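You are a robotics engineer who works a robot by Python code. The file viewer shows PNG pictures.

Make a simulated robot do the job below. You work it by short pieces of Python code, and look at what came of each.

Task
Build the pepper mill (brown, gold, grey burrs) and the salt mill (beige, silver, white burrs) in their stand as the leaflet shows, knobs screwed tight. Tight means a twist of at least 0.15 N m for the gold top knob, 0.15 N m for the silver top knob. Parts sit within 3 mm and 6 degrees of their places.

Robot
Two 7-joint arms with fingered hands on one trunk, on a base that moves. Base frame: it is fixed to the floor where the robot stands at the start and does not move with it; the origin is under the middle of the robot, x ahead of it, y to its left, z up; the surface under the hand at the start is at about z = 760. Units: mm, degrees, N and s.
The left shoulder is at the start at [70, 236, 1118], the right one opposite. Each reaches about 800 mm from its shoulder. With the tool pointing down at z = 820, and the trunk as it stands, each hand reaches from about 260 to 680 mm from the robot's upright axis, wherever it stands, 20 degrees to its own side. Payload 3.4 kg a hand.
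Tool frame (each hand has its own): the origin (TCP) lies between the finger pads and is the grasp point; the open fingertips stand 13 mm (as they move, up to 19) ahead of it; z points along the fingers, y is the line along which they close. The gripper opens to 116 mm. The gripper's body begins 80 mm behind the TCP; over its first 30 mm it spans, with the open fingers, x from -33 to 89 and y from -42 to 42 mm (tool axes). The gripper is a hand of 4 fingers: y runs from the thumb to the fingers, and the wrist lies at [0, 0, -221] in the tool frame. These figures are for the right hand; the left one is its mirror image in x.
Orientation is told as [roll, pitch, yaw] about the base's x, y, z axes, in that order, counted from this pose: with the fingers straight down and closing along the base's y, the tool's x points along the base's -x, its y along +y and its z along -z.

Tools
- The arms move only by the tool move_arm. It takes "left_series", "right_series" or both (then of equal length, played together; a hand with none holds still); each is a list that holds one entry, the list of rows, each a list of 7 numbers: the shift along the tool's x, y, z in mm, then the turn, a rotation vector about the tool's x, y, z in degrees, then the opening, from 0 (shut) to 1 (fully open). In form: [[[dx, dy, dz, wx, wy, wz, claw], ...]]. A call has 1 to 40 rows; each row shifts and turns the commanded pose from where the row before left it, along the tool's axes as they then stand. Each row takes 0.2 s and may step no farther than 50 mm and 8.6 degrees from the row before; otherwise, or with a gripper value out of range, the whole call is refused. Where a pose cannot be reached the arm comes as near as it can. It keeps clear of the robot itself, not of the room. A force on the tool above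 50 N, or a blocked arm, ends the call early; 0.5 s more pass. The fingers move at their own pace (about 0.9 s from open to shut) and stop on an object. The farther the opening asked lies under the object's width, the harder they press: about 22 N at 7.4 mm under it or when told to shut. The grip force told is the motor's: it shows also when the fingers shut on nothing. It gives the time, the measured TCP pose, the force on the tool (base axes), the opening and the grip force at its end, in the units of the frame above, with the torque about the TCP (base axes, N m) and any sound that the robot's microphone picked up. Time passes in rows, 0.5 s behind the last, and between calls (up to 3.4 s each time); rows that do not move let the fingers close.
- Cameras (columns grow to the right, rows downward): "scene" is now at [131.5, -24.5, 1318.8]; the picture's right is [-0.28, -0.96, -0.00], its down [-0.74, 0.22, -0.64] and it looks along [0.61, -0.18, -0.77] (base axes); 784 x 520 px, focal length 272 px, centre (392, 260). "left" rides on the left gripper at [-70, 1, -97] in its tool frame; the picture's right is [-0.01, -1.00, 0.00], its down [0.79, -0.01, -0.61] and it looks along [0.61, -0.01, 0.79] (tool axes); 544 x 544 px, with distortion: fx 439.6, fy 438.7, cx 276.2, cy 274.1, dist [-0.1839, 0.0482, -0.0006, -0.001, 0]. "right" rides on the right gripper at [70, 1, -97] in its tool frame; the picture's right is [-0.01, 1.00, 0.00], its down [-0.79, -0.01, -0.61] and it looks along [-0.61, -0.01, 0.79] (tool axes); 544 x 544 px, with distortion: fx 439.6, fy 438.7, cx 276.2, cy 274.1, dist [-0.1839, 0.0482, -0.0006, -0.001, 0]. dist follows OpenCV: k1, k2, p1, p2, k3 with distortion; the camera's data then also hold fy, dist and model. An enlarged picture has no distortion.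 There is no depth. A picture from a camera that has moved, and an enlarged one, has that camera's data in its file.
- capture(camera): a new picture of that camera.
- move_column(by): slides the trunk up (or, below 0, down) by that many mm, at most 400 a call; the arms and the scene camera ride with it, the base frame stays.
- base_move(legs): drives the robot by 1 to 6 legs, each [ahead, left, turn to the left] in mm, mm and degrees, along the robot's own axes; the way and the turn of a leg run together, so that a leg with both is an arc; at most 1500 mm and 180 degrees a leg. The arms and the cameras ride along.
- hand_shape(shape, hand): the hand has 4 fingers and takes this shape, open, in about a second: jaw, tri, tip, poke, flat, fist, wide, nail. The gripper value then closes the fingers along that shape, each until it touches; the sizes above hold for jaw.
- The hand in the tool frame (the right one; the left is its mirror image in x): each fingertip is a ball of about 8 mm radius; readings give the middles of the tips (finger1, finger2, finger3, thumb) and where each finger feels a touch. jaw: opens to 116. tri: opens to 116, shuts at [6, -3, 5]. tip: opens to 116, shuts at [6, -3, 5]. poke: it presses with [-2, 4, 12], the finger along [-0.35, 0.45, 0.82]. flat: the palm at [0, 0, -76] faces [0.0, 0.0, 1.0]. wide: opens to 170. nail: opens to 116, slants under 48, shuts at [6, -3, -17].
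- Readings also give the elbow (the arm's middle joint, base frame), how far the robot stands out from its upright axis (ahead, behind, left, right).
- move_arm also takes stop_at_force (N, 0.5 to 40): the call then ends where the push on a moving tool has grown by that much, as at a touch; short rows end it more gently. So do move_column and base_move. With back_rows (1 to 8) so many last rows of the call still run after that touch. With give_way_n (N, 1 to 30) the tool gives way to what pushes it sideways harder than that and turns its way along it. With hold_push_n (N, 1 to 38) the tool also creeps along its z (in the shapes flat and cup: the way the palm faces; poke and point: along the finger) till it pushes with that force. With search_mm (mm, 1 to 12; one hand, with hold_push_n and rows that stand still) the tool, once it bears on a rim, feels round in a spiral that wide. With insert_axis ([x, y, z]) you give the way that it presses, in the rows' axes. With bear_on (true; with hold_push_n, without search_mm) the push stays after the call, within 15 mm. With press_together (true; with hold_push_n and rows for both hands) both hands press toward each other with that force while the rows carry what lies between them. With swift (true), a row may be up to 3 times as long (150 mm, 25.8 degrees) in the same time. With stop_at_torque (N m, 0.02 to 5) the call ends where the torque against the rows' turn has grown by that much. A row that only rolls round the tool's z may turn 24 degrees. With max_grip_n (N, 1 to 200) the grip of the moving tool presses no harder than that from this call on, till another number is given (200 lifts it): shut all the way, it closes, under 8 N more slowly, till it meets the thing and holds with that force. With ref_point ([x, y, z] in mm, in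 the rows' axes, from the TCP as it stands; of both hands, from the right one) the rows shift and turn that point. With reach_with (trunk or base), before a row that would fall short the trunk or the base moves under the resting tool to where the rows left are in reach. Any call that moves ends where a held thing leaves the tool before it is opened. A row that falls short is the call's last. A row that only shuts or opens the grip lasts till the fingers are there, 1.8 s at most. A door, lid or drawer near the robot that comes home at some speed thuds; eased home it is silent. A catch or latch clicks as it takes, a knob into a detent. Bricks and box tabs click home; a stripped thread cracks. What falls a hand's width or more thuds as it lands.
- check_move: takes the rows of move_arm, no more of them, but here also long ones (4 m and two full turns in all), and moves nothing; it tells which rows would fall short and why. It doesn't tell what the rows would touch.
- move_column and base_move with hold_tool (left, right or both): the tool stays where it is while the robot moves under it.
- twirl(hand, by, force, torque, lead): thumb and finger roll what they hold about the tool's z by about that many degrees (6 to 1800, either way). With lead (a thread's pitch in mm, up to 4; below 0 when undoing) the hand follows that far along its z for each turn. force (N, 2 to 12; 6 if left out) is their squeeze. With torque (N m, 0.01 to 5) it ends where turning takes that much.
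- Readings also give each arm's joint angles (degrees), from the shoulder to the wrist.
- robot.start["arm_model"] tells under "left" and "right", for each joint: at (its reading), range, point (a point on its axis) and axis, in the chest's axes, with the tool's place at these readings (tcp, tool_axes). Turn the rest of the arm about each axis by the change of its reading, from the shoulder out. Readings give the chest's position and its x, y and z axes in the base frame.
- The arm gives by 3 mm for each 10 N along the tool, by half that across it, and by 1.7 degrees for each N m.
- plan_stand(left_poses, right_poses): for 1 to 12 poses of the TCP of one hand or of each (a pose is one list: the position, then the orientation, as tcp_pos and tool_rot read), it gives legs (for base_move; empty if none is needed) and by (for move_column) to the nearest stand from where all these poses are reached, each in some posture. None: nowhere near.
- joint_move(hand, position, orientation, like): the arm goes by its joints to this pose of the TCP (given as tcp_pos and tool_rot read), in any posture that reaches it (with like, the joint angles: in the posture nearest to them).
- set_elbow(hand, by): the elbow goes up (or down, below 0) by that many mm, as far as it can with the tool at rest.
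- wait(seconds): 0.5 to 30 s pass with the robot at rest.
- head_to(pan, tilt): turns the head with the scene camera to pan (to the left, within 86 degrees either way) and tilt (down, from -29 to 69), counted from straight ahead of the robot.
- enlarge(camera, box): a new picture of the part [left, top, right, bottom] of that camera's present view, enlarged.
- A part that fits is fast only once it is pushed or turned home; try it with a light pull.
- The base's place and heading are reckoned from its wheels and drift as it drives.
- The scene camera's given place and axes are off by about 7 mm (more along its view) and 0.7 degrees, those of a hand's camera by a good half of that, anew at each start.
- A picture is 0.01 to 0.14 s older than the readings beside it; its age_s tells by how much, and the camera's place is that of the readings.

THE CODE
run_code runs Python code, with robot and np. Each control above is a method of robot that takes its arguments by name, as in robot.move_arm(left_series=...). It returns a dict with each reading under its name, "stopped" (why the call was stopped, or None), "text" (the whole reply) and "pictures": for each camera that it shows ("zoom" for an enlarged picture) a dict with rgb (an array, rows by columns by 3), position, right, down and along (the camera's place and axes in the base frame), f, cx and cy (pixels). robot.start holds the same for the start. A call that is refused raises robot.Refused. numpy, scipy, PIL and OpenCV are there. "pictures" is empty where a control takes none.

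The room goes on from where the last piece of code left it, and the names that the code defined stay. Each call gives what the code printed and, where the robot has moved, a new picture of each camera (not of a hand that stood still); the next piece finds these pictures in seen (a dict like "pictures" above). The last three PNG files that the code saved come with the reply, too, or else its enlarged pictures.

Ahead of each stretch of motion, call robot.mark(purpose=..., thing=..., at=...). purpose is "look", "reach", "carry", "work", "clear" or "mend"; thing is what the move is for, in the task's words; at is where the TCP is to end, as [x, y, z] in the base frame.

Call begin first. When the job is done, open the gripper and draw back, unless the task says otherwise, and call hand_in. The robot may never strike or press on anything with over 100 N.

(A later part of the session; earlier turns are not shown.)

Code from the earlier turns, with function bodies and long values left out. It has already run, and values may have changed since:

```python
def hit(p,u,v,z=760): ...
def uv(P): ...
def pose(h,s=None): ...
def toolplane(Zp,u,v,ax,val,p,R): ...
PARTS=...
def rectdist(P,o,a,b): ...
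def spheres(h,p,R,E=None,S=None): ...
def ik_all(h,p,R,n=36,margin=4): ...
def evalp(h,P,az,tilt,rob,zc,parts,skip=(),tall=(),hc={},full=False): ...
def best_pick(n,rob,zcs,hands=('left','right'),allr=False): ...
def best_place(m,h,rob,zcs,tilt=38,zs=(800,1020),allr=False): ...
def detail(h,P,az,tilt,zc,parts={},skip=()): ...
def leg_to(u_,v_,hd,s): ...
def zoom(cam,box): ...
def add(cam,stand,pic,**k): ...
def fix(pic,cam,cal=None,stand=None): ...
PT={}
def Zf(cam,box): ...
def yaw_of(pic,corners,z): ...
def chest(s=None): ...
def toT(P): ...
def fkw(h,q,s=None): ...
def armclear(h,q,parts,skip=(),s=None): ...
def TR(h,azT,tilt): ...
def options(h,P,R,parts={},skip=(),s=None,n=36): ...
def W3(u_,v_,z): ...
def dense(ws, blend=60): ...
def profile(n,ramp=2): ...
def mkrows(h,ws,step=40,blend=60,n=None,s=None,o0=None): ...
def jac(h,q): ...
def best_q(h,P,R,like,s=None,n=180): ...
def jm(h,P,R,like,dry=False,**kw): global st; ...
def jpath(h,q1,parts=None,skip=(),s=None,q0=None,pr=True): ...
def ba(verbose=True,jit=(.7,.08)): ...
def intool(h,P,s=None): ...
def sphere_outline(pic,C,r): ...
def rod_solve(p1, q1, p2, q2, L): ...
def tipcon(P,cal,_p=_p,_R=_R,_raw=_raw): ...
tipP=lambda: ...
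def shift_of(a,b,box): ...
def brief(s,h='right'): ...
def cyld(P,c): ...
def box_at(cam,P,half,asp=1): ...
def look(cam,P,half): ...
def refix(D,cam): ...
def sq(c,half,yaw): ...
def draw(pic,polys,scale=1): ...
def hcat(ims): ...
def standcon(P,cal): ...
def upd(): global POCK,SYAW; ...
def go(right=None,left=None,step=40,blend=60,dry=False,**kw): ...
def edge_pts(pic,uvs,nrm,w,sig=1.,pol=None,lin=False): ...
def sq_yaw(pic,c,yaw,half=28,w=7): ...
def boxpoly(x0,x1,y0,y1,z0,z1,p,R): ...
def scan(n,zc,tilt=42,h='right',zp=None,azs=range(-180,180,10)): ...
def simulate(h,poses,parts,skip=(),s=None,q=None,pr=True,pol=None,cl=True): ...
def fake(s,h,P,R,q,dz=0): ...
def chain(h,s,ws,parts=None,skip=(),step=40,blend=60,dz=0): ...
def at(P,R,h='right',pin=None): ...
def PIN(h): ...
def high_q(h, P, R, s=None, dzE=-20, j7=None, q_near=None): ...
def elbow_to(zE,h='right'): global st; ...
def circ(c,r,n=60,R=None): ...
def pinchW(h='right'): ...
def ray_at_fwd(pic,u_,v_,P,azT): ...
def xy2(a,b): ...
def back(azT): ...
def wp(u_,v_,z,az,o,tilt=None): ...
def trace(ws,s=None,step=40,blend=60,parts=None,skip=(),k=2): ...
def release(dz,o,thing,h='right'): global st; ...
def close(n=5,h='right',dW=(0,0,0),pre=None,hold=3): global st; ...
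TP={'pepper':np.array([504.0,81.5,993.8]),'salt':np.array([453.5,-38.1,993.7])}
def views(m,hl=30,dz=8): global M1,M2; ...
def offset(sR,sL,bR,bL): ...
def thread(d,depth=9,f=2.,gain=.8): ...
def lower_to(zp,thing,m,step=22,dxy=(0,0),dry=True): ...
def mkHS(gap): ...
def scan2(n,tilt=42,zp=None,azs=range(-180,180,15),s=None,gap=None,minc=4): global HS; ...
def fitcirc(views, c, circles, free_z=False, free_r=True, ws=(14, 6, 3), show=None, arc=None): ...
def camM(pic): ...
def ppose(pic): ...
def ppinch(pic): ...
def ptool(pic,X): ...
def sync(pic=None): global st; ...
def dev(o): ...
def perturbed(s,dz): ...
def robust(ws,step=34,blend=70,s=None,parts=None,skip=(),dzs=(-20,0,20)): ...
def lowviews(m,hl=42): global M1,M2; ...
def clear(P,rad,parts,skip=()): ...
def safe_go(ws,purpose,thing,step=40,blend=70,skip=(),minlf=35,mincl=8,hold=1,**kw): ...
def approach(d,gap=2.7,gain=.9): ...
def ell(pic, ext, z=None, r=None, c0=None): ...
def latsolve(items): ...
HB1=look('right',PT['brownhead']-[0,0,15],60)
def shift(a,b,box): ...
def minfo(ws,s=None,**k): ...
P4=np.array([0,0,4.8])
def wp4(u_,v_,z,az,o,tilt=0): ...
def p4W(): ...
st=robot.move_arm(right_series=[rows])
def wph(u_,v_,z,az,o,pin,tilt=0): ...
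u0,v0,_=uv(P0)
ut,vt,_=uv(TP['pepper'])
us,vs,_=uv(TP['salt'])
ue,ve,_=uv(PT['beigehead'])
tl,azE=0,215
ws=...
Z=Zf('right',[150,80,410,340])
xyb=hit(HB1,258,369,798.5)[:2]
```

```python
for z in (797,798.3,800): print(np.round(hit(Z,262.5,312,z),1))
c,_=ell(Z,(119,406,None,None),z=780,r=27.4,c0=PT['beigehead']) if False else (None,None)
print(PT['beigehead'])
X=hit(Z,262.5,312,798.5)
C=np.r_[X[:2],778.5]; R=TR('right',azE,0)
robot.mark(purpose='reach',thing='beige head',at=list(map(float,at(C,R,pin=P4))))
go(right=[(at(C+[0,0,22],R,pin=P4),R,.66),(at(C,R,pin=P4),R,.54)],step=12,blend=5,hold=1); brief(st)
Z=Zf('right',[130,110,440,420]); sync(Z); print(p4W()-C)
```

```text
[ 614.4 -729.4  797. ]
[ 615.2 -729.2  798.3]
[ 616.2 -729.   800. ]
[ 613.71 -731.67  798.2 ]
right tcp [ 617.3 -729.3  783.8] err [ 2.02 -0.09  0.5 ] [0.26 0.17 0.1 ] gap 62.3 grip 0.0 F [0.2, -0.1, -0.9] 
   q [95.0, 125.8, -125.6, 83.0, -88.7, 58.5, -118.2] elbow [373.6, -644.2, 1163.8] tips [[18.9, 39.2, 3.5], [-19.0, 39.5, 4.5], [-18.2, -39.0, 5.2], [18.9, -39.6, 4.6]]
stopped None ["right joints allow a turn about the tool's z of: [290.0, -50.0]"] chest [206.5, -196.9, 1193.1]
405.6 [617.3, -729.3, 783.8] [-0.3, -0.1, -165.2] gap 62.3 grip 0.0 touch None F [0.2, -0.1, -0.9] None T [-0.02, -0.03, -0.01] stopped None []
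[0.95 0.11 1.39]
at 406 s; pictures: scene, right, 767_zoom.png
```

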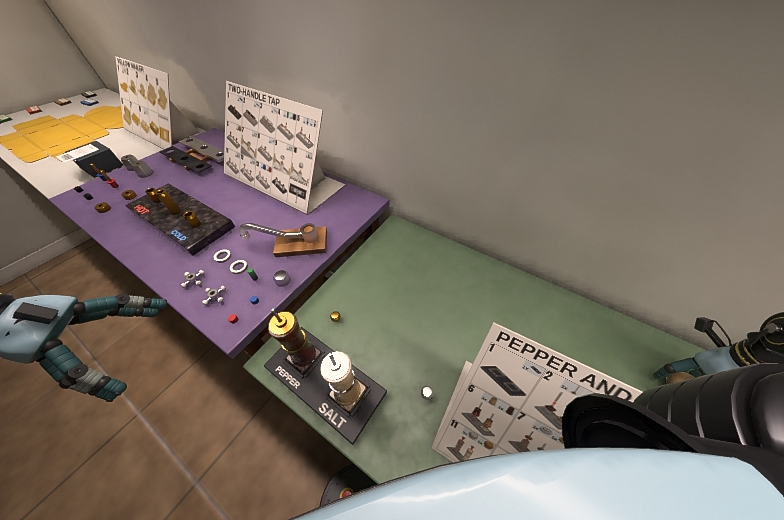

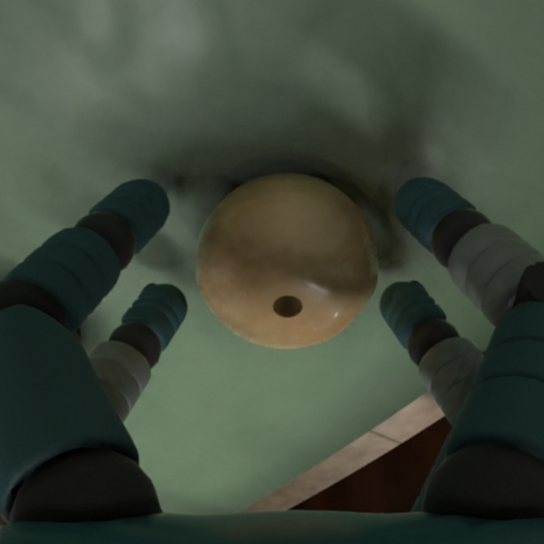

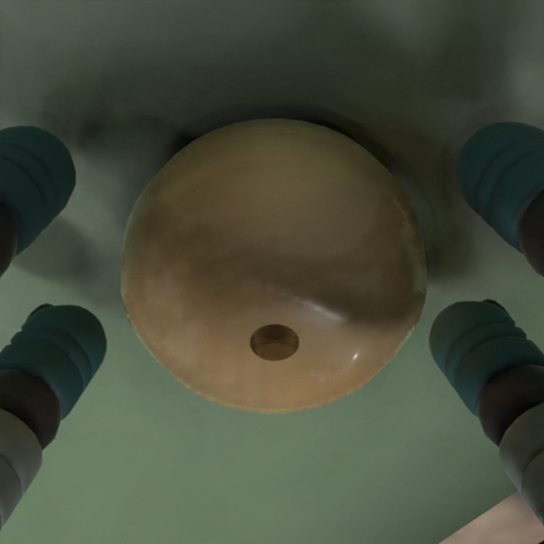

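```python
X2=hit(Z,274.5,342.5,798.5); p,R=pose('right'); print(X2, R.T@(X2-p))
off=X2[:2]-p4W()[:2]; print(off)
if np.linalg.norm(off)<4:
    close(8,dW=(off[0]*.7,off[1]*.7,-0.8),hold=7)
    Z=Zf('right',[130,110,440,420]); sync(Z)
```

```text
[ 616.44 -729.78  798.5 ] [ -0.02   0.63 -13.81]
[ 0.21 -0.68]
408.8 [617.2, -729.5, 783.3] [-0.3, 0.0, -165.2] gap 37.2 grip 7.9 touch [[15.1, 21.1, 5.0], [-15.3, 23.9, 4.6], [-15.6, -23.5, 5.2], [14.9, -19.4, 3.7]] F [-0.4, -0.6, 0.2] [-0.09, -0.05, 0.07] T [0.01, 0.0, 0.02] stopped None []
[[18.5, 25.1, 3.5], [-19.3, 28.7, 5.8], [-18.9, -28.6, 5.3], [19.1, -24.6, 4.5]]
at 409 s; pictures: scene, right, 770_zoom.png
```

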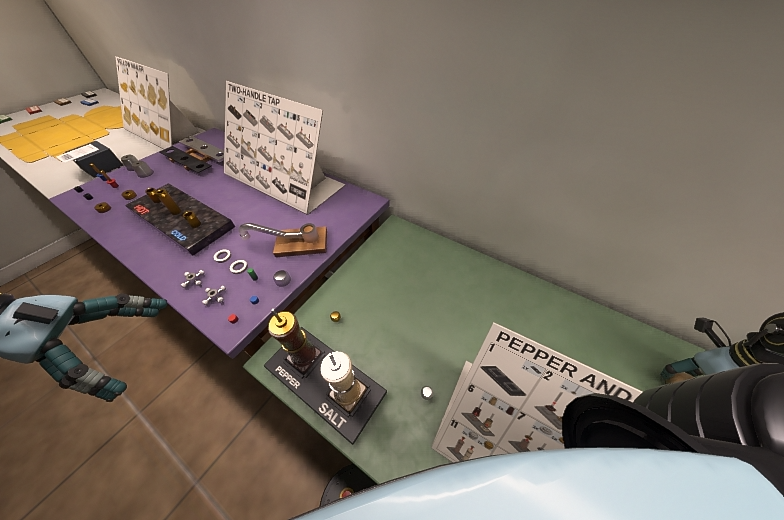

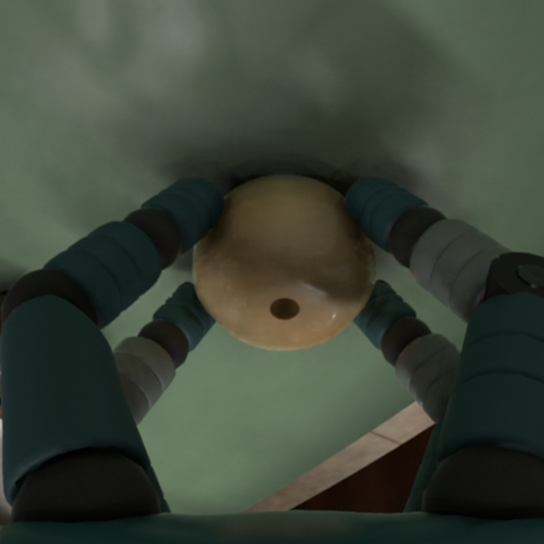

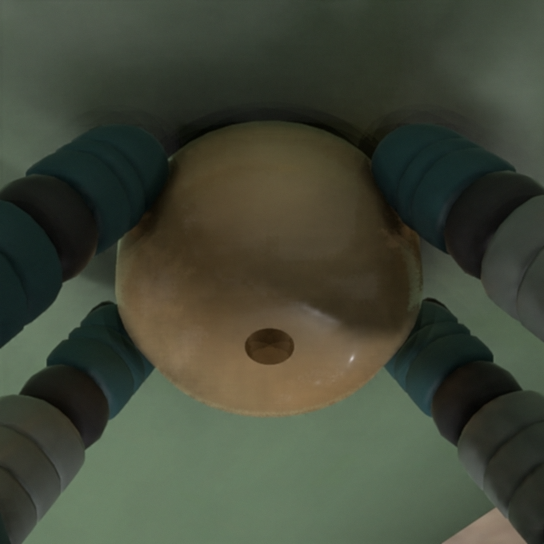

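```python
for k in ('beigehead','beigehead2'): PARTS.pop(k,None)
PIN4=np.array([-2.4,0,4.8]); p,R=pose('right'); Zb=Z
ws=[(p+[0,0,14],R,0),wp4(ue,ve+35,828,azE,0),wp4(455,-500,860,azE,0),wp4(350,-310,945,220,0),wp4(190,-250,1040,226,0),wph(us,vs,1027,231,0,PIN4)]
safe_go(ws,'carry','beige head',step=32,blend=70); brief(st)
M1=Zf('right',[130,110,440,420]); sync(M1); print(shift(Zb,M1,(220,300,320,400))); M1=Zf('right',[130,40,430,340]); M2=look('left',TP['salt']+[0,0,20],48); print(p4W(),TP['salt'])
```

```text
right 31 rows; min clear 30 saltshaft row 28 leaflet 45 maxerr 0.1 end q [106.  16. -91. 118. -75.  86.   9.] elbow [ 342. -418. 1266.] min mg 18
right tcp [ 456.6  -37.8 1032.8] err [0.34 0.27 1.  ] [ 0.04  0.14 -0.1 ] gap 36.0 grip 7.9 F [-0.8, -0.5, 0.7] 
   q [106.9, 16.6, -91.7, 119.4, -74.4, 84.7, 10.0] elbow [631.9, -292.5, 1277.3] tips [[19.0, 23.8, 4.0], [-19.3, 28.1, 4.1], [-18.9, -28.8, 4.4], [19.1, -24.6, 4.5]]
stopped None ["right joints allow a turn about the tool's z of: [210.0, -180.0]"] chest [207.2, -193.8, 1196.9]
416.4 [456.6, -37.8, 1032.8] [-0.1, -0.1, -149.4] gap 36.0 grip 7.9 touch [[14.8, 20.2, 4.3], [-15.6, 22.9, 5.4], [-14.7, -23.8, 5.1], [15.8, -20.6, 4.9]] F [-0.8, -0.5, 0.7] None T [0.03, 0.01, -0.04] stopped None []
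(np.float32(-33.67), np.float32(-249.32), 0.747)
[ 455.06  -37.93 1029.06] [454.2 -39.3 993.3]
at 416 s; pictures: scene, right, 774_zoom.png, 775_zoom.png, 777_zoom.png
```

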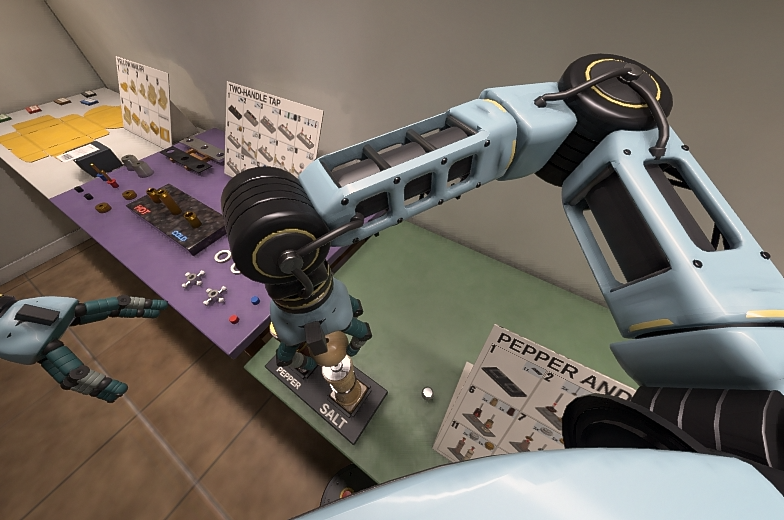

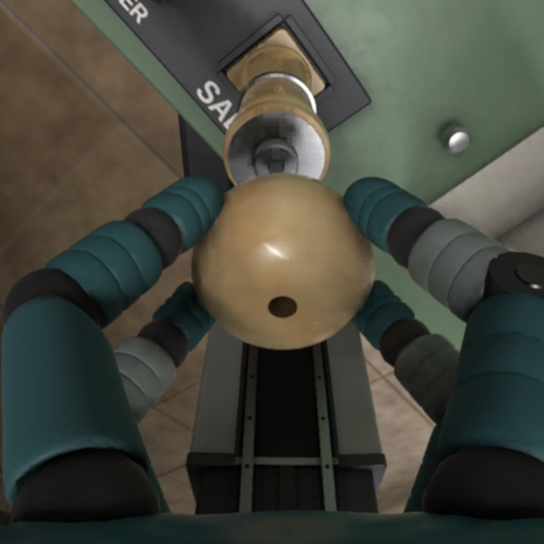

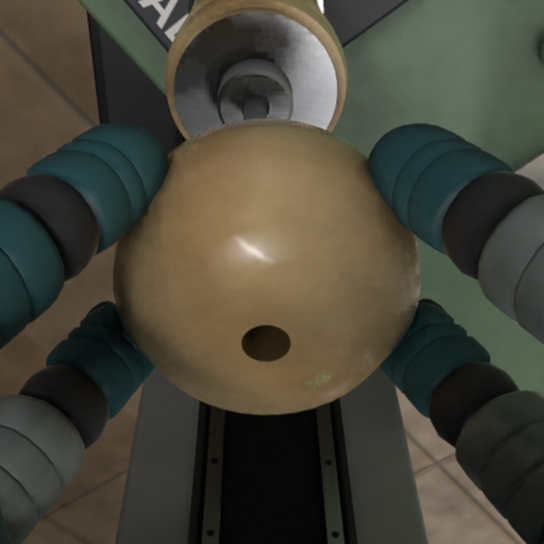

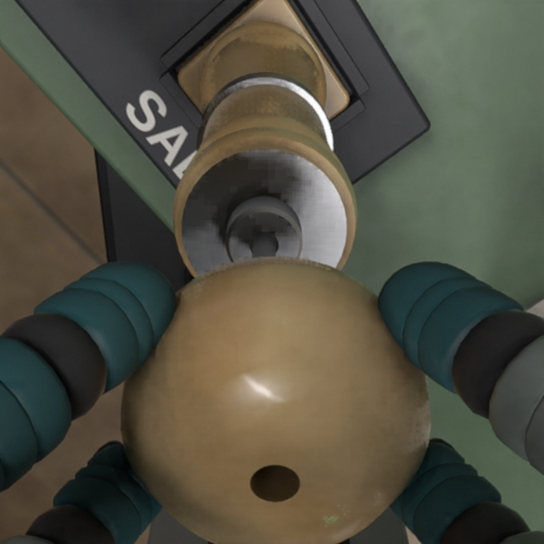

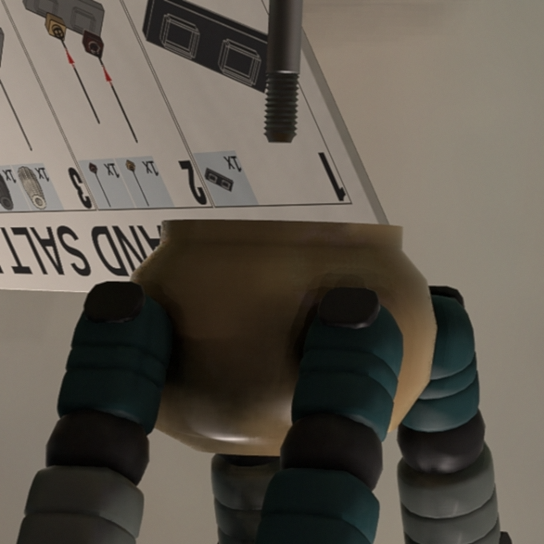

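```python
Pm=TP['salt']
d2=latsolve([(M1,(264.5,243),Pm,(275,483),Pm),(M2,(280.5,142),Pm,(282.5,223),Pm)]); print(d2)
approach(np.r_[d2,-13.7],gap=1.5)
M1=Zf('right',[160,80,410,330]); sync(M1); M2=look('left',TP['salt']+[0,0,12],40); print(p4W())
```

```text
n [ 0.53 -0.85] e -1.68
n [0.98 0.19] e -0.99
[-1.25  1.2 ]
right tcp [ 456.4  -37.1 1019.5] err [ 2.45 -0.27 -2.16] [0.21 0.09 0.14] gap 36.0 grip 7.1 F [0.0, -0.1, -0.1] 
   q [105.9, 16.3, -93.1, 119.8, -76.1, 83.6, 10.5] elbow [632.8, -288.1, 1269.6] tips [[19.0, 23.8, 4.0], [-19.3, 28.1, 4.1], [-19.5, -28.5, 5.2], [19.1, -24.6, 4.5]]
stopped None ["right joints allow a turn about the tool's z of: [220.0, -180.0]"] chest [207.2, -193.7, 1196.8]
[ 455.26  -38.49 1016.54]
at 419 s; pictures: scene, right, 780_zoom.png, 782_zoom.png
```

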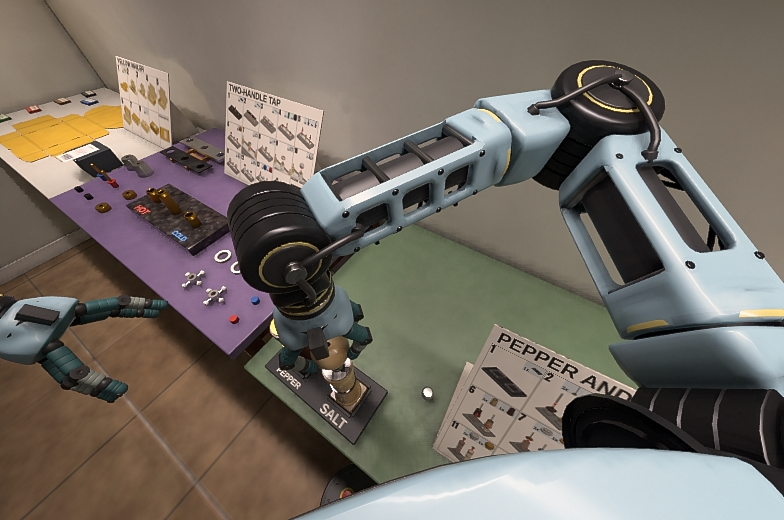

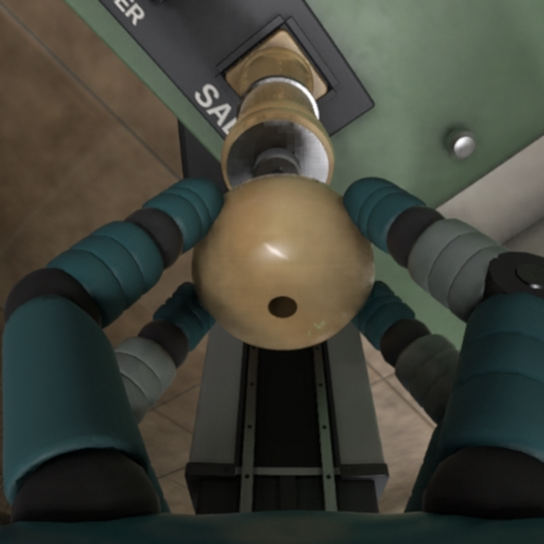

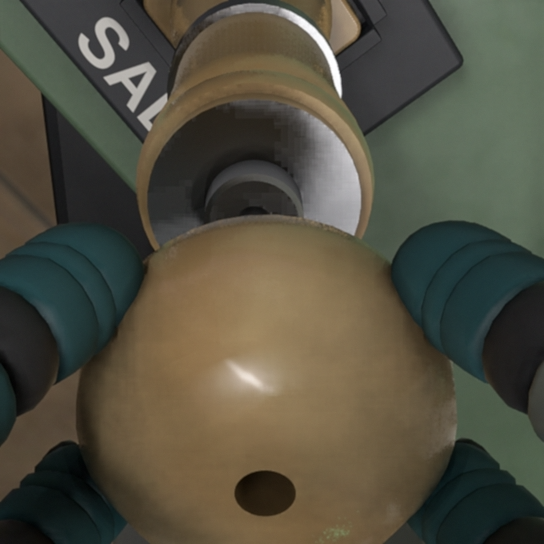

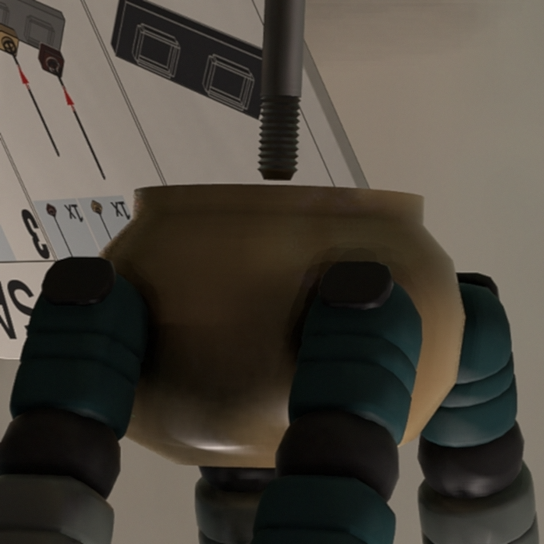

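```python
d2=latsolve([(M1,(254.5,215),Pm,(266,440),Pm),(M2,(277.5,180),Pm,(279.5,191),Pm)]); print(d2)
p,R=pose('right'); dd=np.r_[d2*.85,0]
robot.mark(purpose='carry',thing='beige head',at=list(map(float,p+dd+[0,0,-49])))
go(right=[(p+dd+[0,0,-2],R,0),(p+dd+[0,0,-38],R,0)],step=3.5,blend=0.5,stop_at_force=2.0); brief(st)
M1=Zf('right',[160,130,410,380]); sync(M1); M2=look('left',np.r_[TP['salt'][:2],965],48); print(p4W())
```

```text
n [ 0.53 -0.85] e -1.47
n [0.98 0.19] e -0.36
[-0.63  1.34]
right tcp [454.5 -37.  982.8] err [-0.23  0.34 -0.54] [0.24 0.02 0.13] gap 35.9 grip 7.9 F [-0.2, -0.4, 0.5] 
   q [102.7, 15.3, -97.6, 120.2, -81.5, 80.2, 11.7] elbow [634.3, -279.6, 1251.9] tips [[19.0, 23.8, 4.0], [-19.3, 28.1, 4.1], [-19.4, -27.8, 4.3], [19.1, -24.6, 4.5]]
stopped None ["right joints allow a turn about the tool's z of: [210.0, -180.0]"] chest [207.2, -193.6, 1196.8]
422.1 [454.5, -37.0, 982.8] [-0.1, -0.1, -149.4] gap 35.9 grip 7.9 touch [[14.1, 20.1, 5.6], [-15.4, 22.6, 4.5], [-16.1, -24.4, 4.9], [15.0, -19.8, 5.4]] F [-0.2, -0.4, 0.5] None T [0.0, 0.03, 0.01] stopped None []
[453.83 -38.35 979.34]
at 422 s; pictures: scene, right, 785_zoom.png, 787_zoom.png
```

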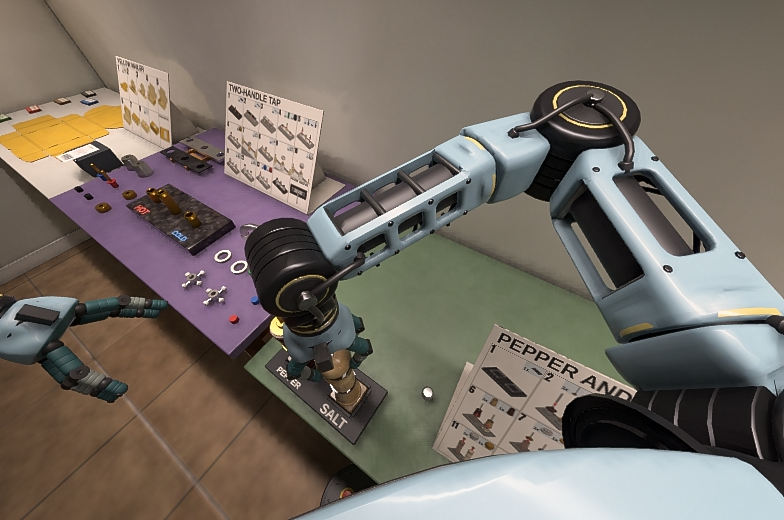

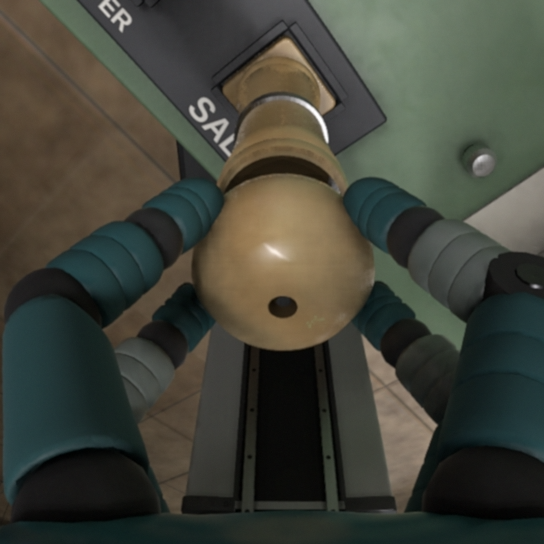

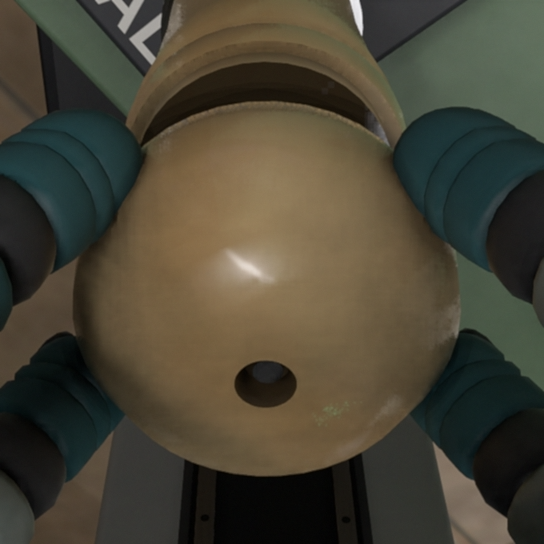

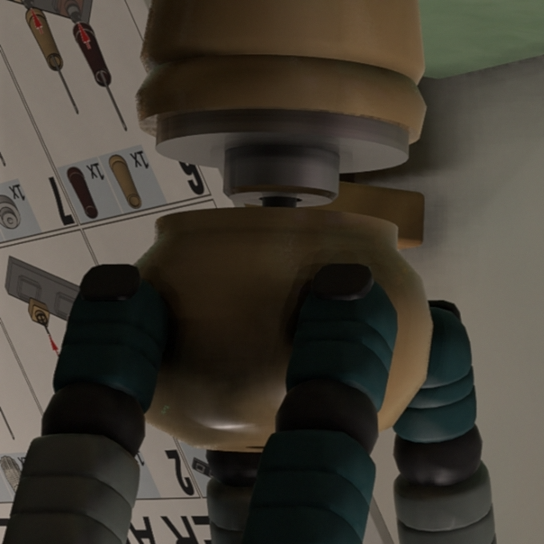

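```python
p,R=pose('right')
go(right=[(p+[0.2,0,-13.8],R,0)],step=3.2,blend=0.5,stop_at_force=2.2); brief(st)
M1=Zf('right',[160,130,410,380]); sync(M1); M2=look('left',np.r_[TP['salt'][:2],965],48); print(p4W())
```

```text
right tcp [455.6 -36.3 971.9] err [1.57 2.03 1.56] [0.29 0.15 0.07] gap 36.8 grip 8.2 F [0.5, -0.5, 0.0] 
   q [101.6, 15.0, -99.1, 120.3, -83.4, 79.1, 12.0] elbow [633.2, -276.7, 1247.6] tips [[19.0, 23.8, 4.0], [-19.3, 28.1, 4.1], [-19.4, -27.8, 4.3], [19.1, -24.6, 4.5]]
stopped stopped in row 7 (right hand): the force on the tool changed by as much as was asked; the commanded pose now lies on the row's line, as far along as the tool got ["right joints allow a turn about the tool's z of: [160.0, -180.0]", "stopped in row 7 (right hand): the force on the tool changed by as much as was asked; the commanded pose now lies on the row's line, as far along as the tool got"] chest [207.3, -193.6, 1196.8]
424.3 [455.6, -36.3, 971.9] [-0.1, -0.1, -149.4] gap 36.8 grip 8.2 touch [[15.1, 19.9, 4.4], [-16.8, 24.3, 6.1], [-15.7, -24.7, 4.1], [15.1, -19.7, 4.6]] F [0.5, -0.5, 0.0] None T [-0.02, -0.01, 0.01] stopped stopped in row 7 (right hand): the force on the tool changed by as much as was asked; the commanded pose now lies on the row's line, as far along as the tool got ["stopped in row 7 (right hand): the force on the tool changed by as much as was asked; the commanded pose now lies on the row's line, as far along as the tool got"]
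[453.33 -38.24 967.92]
at 424 s; pictures: scene, right, 790_zoom.png, 792_zoom.png
```

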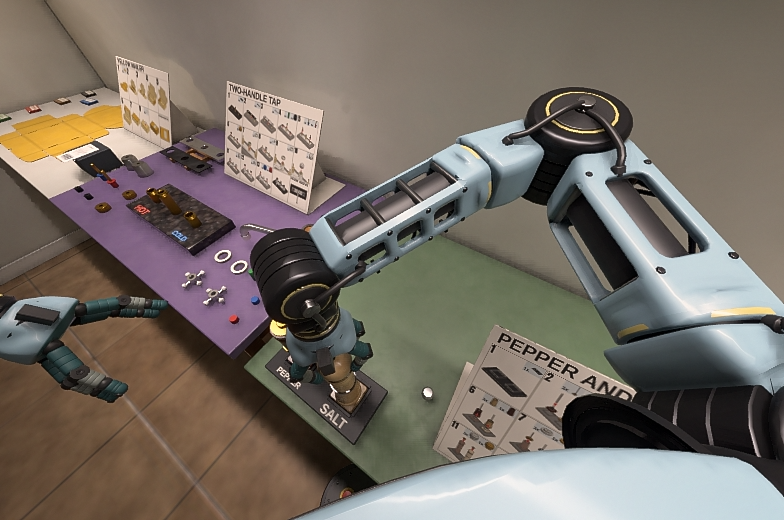

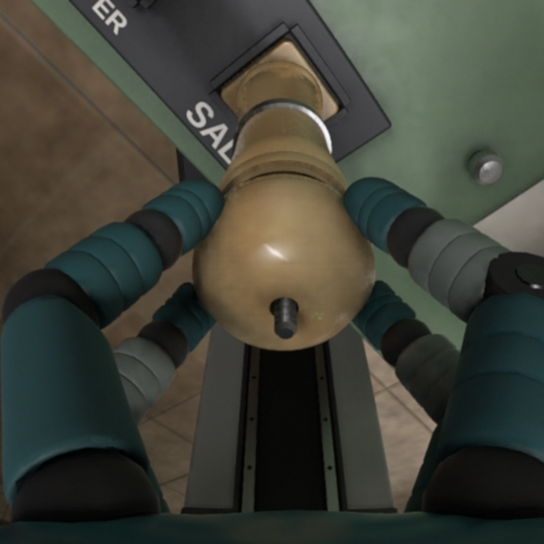

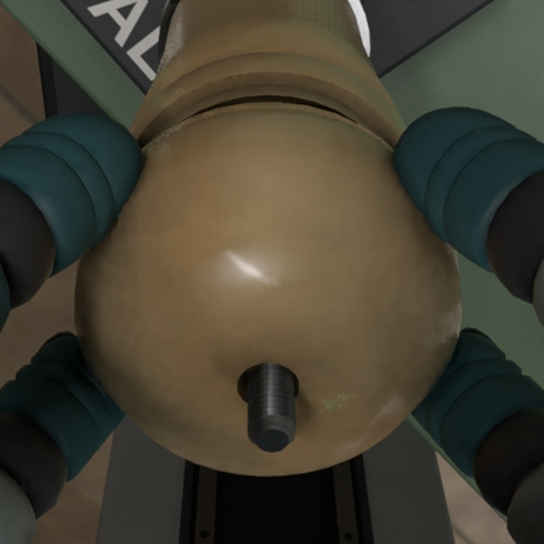

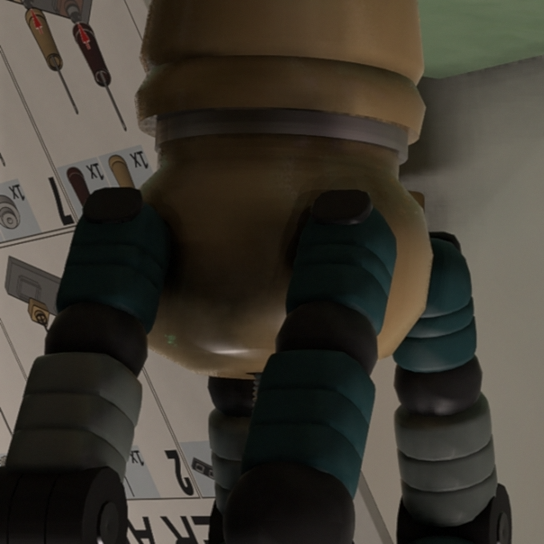

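```python
release(0,.62,'beige head')
PARTS['saltbody']=(89.5,-246,28,224)
P0=p4W(); u0,v0,_=uv(P0); ug,vg,_=uv(PT['brownhead'])
for tl,azE in ((12,195),(15,195),(15,215)):
    print('--- tilt',tl,azE)
    ws=[wp4(u0,v0,1018,231,.64),wp4(200,-255,1025,222,.68,tl/3),wp4(360,-330,940,205,.7,tl),wp4(430,-500,880,azE,.72,tl),wp4(ug+15,vg+50,848,azE,.72,tl),wp4(ug,vg,821,azE,.72,tl)]
    r=chain('right',st,ws,skip=('saltbody',),blend=40)
    r2=chain('right',r,[wp4(ug,vg,780,azE,.56,tl)],skip=('brownhead','brownhead2'))
    r3=chain('right',r2,[wp4(ug+10,vg+30,830,azE,0,tl),wp4(430,-480,865,azE,0,tl),wp4(340,-280,950,205,0,tl),wp4(190,-135,1040,215,0,tl),wp4(ut,vt,1028,220,0,tl)],skip=('brownhead','brownhead2'),step=34)
```

```text
425.4 [455.1, -36.0, 970.2] [-0.1, -0.1, -149.4] gap 71.4 grip 0.1 touch None F [-0.2, 0.0, 0.2] [0.13, 0.19, -0.08] T [0.01, 0.03, 0.04] stopped None []
--- tilt 12 195
right 24 rows; min clear 18 brownhead row 23 leaflet 49 maxerr 0.2 end q [  84.  134. -118.  110.  -95.   71.  -81.] elbow [ 181. -851. 1202.] min mg 13
right 2 rows; min clear 29 leaflet row 1 leaflet 29 maxerr 0.0 end q [  87.  130. -126.  105.  -96.   64.  -80.] elbow [ 201. -846. 1189.] min mg 15
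right 29 rows; min clear 34 leaflet row 0 leaflet 34 maxerr 0.1 end q [102.  -2. -94.  74. -66.  90.  -6.] elbow [ 281. -353. 1250.] min mg 16
--- tilt 15 195
right 24 rows; min clear 17 brownhead row 23 leaflet 53 maxerr 0.2 end q [  84.  132. -118.  107.  -93.   73.  -81.] elbow [ 194. -848. 1202.] min mg 15
right 2 rows; min clear 35 leaflet row 1 leaflet 35 maxerr 0.0 end q [  87.  127. -126.  102.  -94.   67.  -80.] elbow [ 214. -843. 1189.] min mg 18
right 29 rows; min clear 36 pepshaft row 26 leaflet 39 maxerr 0.2 end q [101.  -2. -95.  71. -63.  91.  -8.] elbow [ 279. -352. 1249.] min mg 19
--- tilt 15 215
right 24 rows; min clear 17 brownhead row 23 leaflet 52 maxerr 0.2 end q [  83.  132. -118.  111. -100.   73.  -94.] elbow [ 194. -848. 1204.] min mg 15
right 2 rows; min clear 34 leaflet row 1 leaflet 34 maxerr 0.0 end q [  86.  127. -126.  106. -101.   66.  -93.] elbow [ 215. -842. 1192.] min mg 18
right 29 rows; min clear 36 pepshaft row 26 leaflet 38 maxerr 0.2 end q [102.  -2. -95.  71. -62.  90.  -8.] elbow [ 279. -352. 1249.] min mg 19
at 425 s; pictures: scene, right
```

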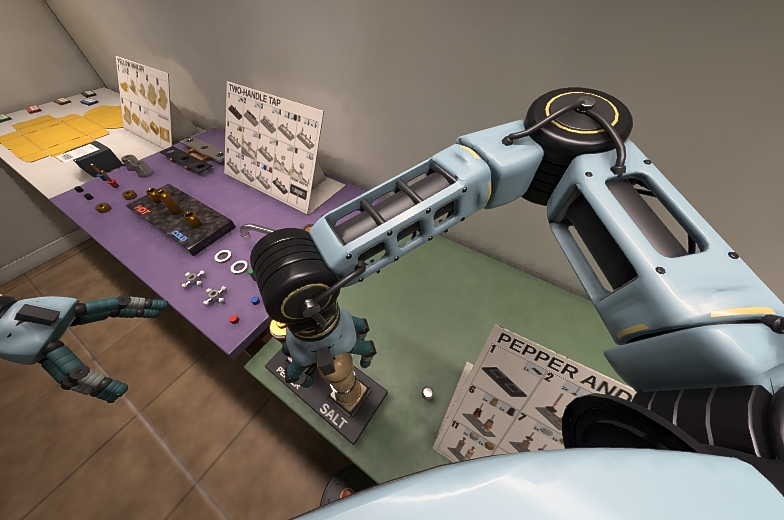

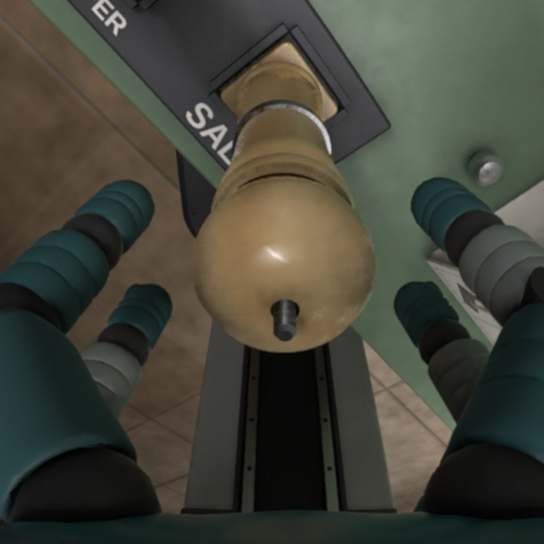

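```python
tl,azE=16,200
ws=[wp4(u0,v0,1018,231,.64),wp4(200,-255,1025,222,.68,tl/3),wp4(360,-330,940,207,.7,tl),wp4(430,-500,880,azE,.72,tl),wp4(ug+15,vg+50,848,azE,.72,tl),wp4(ug,vg,821,azE,.72,tl)]
safe_go(ws,'reach','brown head',skip=('saltbody',),blend=40); brief(st)
Z=Zf('right',[150,60,410,320]); sync(Z); print(p4W(),uv(p4W()))
r2=chain('right',st,[wp4(ug,vg,780,azE,.56,tl)],skip=('brownhead','brownhead2'))
LL=look('left',W3(270,-820,1040),50)
```

```text
right 24 rows; min clear 17 brownhead row 23 leaflet 54 maxerr 0.2 end q [  84.  131. -118.  108.  -94.   74.  -84.] elbow [ 199. -847. 1202.] min mg 16
right tcp [ 546.8 -640.8  824.6] err [ 2.61 -1.4  -1.01] [ 0.19 -0.2   0.15] gap 82.7 grip 0.1 F [-0.2, 0.3, 0.3] 
   q [83.6, 130.6, -117.6, 107.8, -94.2, 73.5, -84.1] elbow [349.4, -641.1, 1201.7] tips [[19.4, 48.4, 4.8], [-19.2, 48.9, 4.3], [-19.4, -49.9, 5.6], [19.2, -50.4, 3.7]]
stopped None ["right joints allow a turn about the tool's z of: [260.0, -80.0]"] chest [206.8, -196.4, 1196.7]
431.4 [546.8, -640.8, 824.6] [-0.2, -15.8, 179.9] gap 82.7 grip 0.1 touch None F [-0.2, 0.3, 0.3] None T [-0.01, 0.01, 0.0] stopped None []
[ 543.89 -640.37  819.83] [ 382.91 -778.91  819.83]
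right 1 rows; min clear 37 leaflet row 0 leaflet 37 maxerr 0.0 end q [  86.  126. -126.  103.  -95.   67.  -83.] elbow [ 220. -844. 1190.] min mg 21
at 431 s; pictures: scene, right, 798_zoom.png, 800_zoom.png
```

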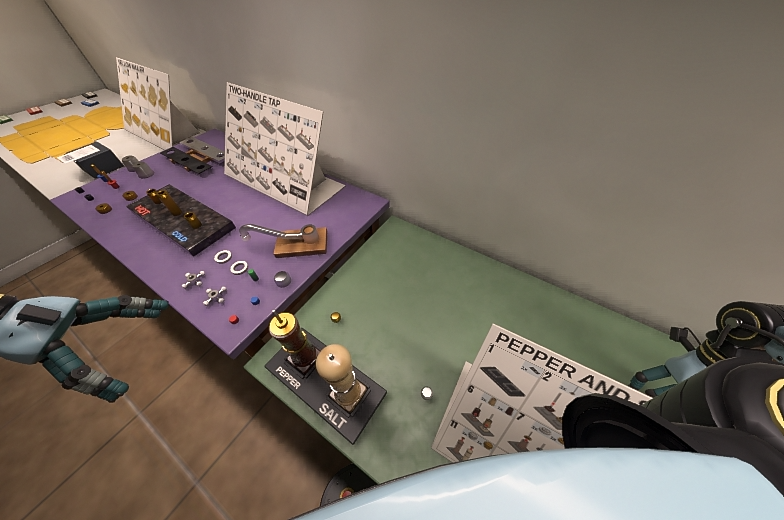

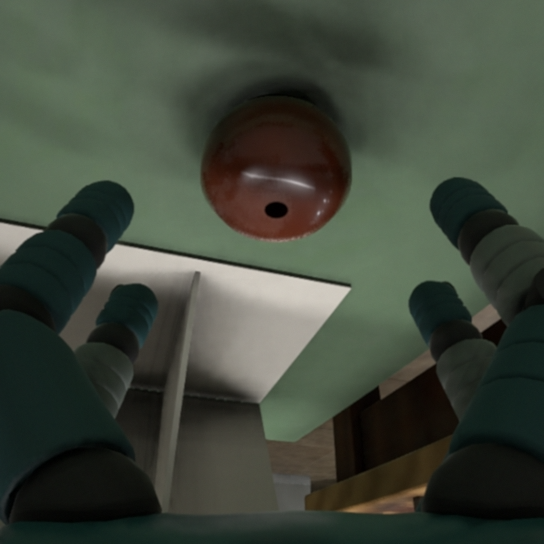

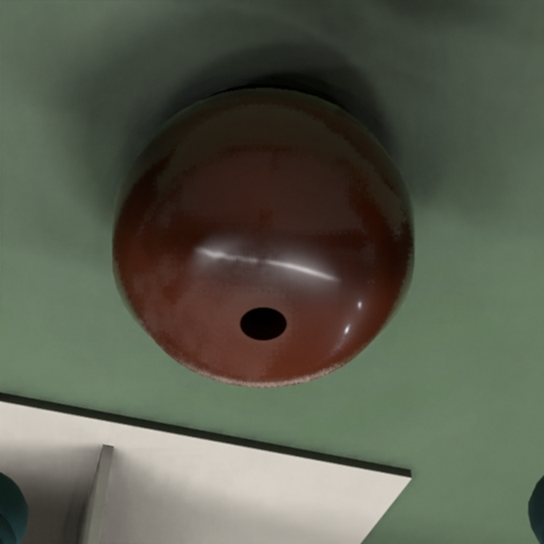

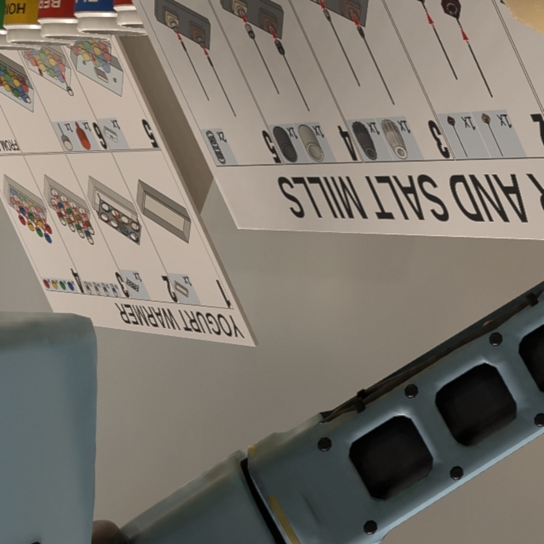

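```python
fb=Zb['f']; Reff=np.hypot(72.5,101)*np.sin(np.arctan(154/fb)); print(fb,Reff)
def sph(pic,ul,ur,vc,Rr):
    def ray(u_,v_):
        d=np.array(pic['along'])+np.array(pic['right'])*(u_-pic['cx'])/pic['f']+np.array(pic['down'])*(v_-pic['cy'])/pic['f']; return d/np.linalg.norm(d)
    a,b=ray(ul,vc),ray(ur,vc); h=np.arccos(a@b)/2; m=(a+b)/np.linalg.norm(a+b)
    return np.array(pic['position'])+m*Rr/np.sin(h)
print('beige in hand',np.round(sph(Zb,116,424,272,Reff),1))
Xs=sph(Z,112,414,243,Reff); print(Xs, [np.round(hit(Z,263.5,323.5,z),1) for z in (796,798.5)], PT['brownhead'])
```

```text
730.8 25.636194685929276
beige in hand [ 619.6 -728.4  784.1]
[ 548.77 -638.01  782.37] [array([ 543., -638.,  796.]), array([ 545.5, -638. ,  798.5])] [ 542.87 -639.39  798.23]
at 431 s; pictures: none, as the robot has not moved
```

```python
Xs=sph(Z,112,414,243,27.1); print(Xs, np.round(sph(Zb,116,424,272,27.1),1))
C=np.r_[(Xs[:2]+np.array([543.5,-638.3]))/2,779.6]; R=TR('right',azE,tl); print(C)
PH=np.array([-1.5,0,4.8])
robot.mark(purpose='reach',thing='brown head',at=list(map(float,at(C,R,pin=PH))))
go(right=[(at(C+[0,0,22],R,pin=PH),R,.66),(at(C,R,pin=PH),R,.54)],step=12,blend=5,hold=1); brief(st)
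Z=Zf('right',[130,110,440,420]); sync(Z); print(p4W()-C)
```

```text
[ 543.18 -637.94  775.66] [ 615.5 -729.5  778.4]
[ 543.34 -638.12  779.6 ]
right tcp [ 547.3 -636.7  783.1] err [ 1.19  1.43 -0.7 ] [ 0.19 -0.1   0.15] gap 62.1 grip 0.1 F [-0.3, -0.1, -0.1] 
   q [87.0, 125.8, -126.5, 103.0, -95.5, 67.4, -83.0] elbow [369.0, -643.8, 1188.1] tips [[19.1, 39.4, 4.6], [-19.5, 39.0, 5.9], [-19.2, -38.4, 4.8], [18.9, -38.3, 5.5]]
stopped None ["right joints allow a turn about the tool's z of: [260.0, -90.0]"] chest [207.2, -196.2, 1198.3]
433.0 [547.3, -636.7, 783.1] [-0.2, -15.9, 179.9] gap 62.1 grip 0.1 touch None F [-0.3, -0.1, -0.1] None T [-0.03, 0.03, 0.0] stopped None []
[0.91 0.3  1.13]
at 433 s; pictures: scene, right, 803_zoom.png
```

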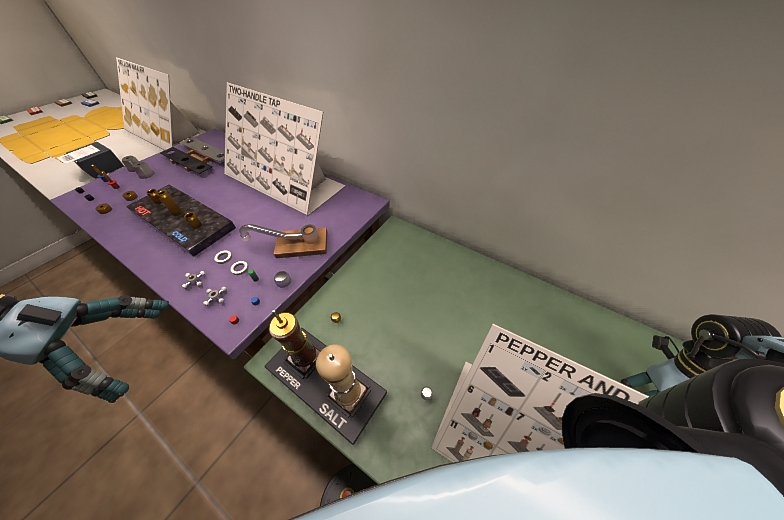

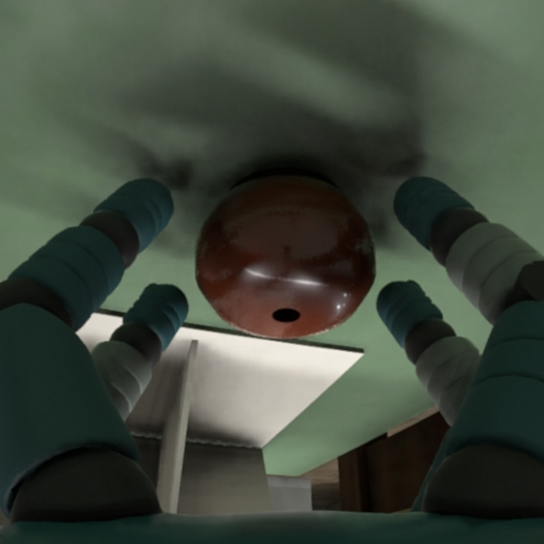

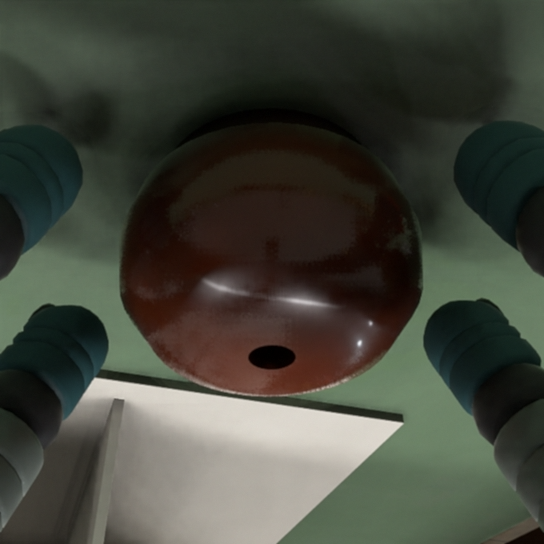

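```python
Xs=sph(Z,119,423,272,27.1); p,R=pose('right'); print(Xs, R.T@(Xs-p), hit(Z,272,357,797.5))
off=Xs-(p+R@PH); print(off)
off=np.clip(off,-2.5,2.5)
close(8,dW=(off[0]*.6,off[1]*.6,off[2]*.6),hold=7)
Z=Zf('right',[130,110,440,420]); sync(Z)
```

```text
[ 542.06 -638.08  778.87] [-1.6   0.27  7.19] [ 543.07 -638.11  797.5 ]
[-0.75 -0.26 -2.27]
434.7 [548.6, -637.6, 783.0] [-0.2, -15.8, 179.9] gap 36.2 grip 5.9 touch [[14.6, 20.1, 4.1], [-16.0, 23.5, 4.0], [-15.6, -22.5, 4.7], [15.5, -20.9, 4.4]] F [0.1, 0.2, 0.0] [-0.05, 0.04, -0.15] T [-0.01, -0.03, -0.02] stopped None []
[[18.5, 25.1, 4.3], [-19.8, 28.3, 5.2], [-19.2, -27.3, 4.3], [19.5, -25.1, 4.6]]
at 435 s; pictures: scene, right, 806_zoom.png
```

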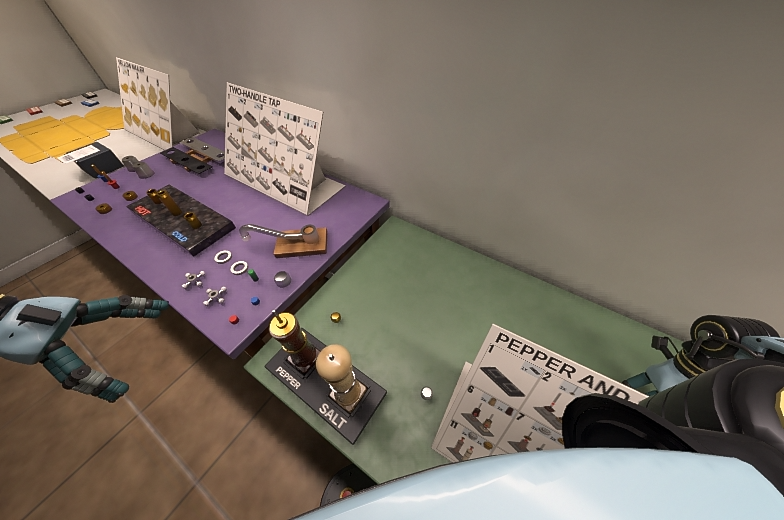

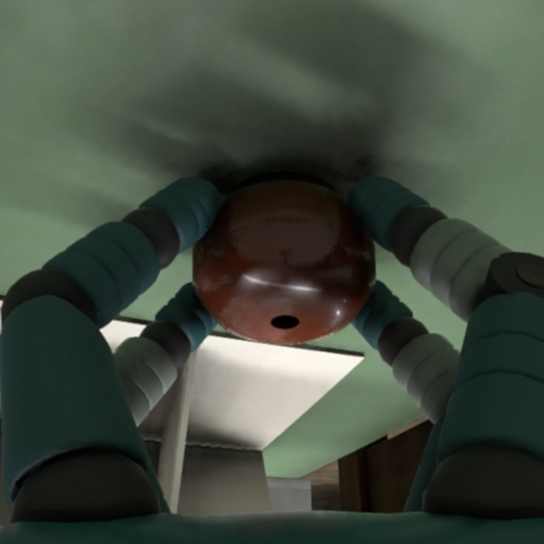

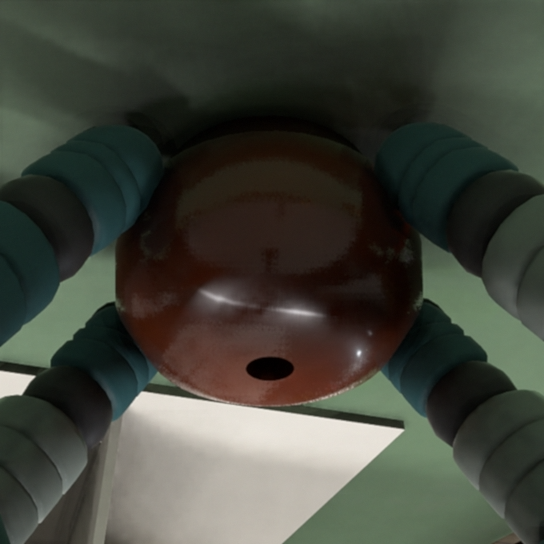

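```python
p,R=pose('right'); Zb2=Z
robot.mark(purpose='carry',thing='brown head',at=list(map(float,p+[0,0,22])))
rows=[list(map(float,R.T@np.array([0,0,dz])))+[0,0,0,0.0] for dz in (2,4,7,9)]
st=robot.move_arm(right_series=[rows]); brief(st); print(st['right_fingertips'])
Z=Zf('right',[130,110,440,420]); sync(Z); print(shift(Zb2,Z,(235,345,305,392)))
```

```text
436.0 [547.5, -637.8, 804.6] [-0.2, -15.8, 180.0] gap 36.4 grip 5.8 touch [[15.3, 19.9, 3.5], [-16.5, 22.8, 3.5], [-15.7, -22.2, 3.7], [15.5, -20.0, 4.0]] F [0.2, -0.2, -0.6] None T [0.0, -0.03, 0.02] stopped None []
[[18.5, 25.1, 4.3], [-19.8, 28.3, 5.2], [-19.2, -27.3, 4.3], [19.5, -25.1, 4.6]]
(np.float32(-0.36), np.float32(-0.25), 0.99)
at 436 s; pictures: scene, right, 809_zoom.png
```

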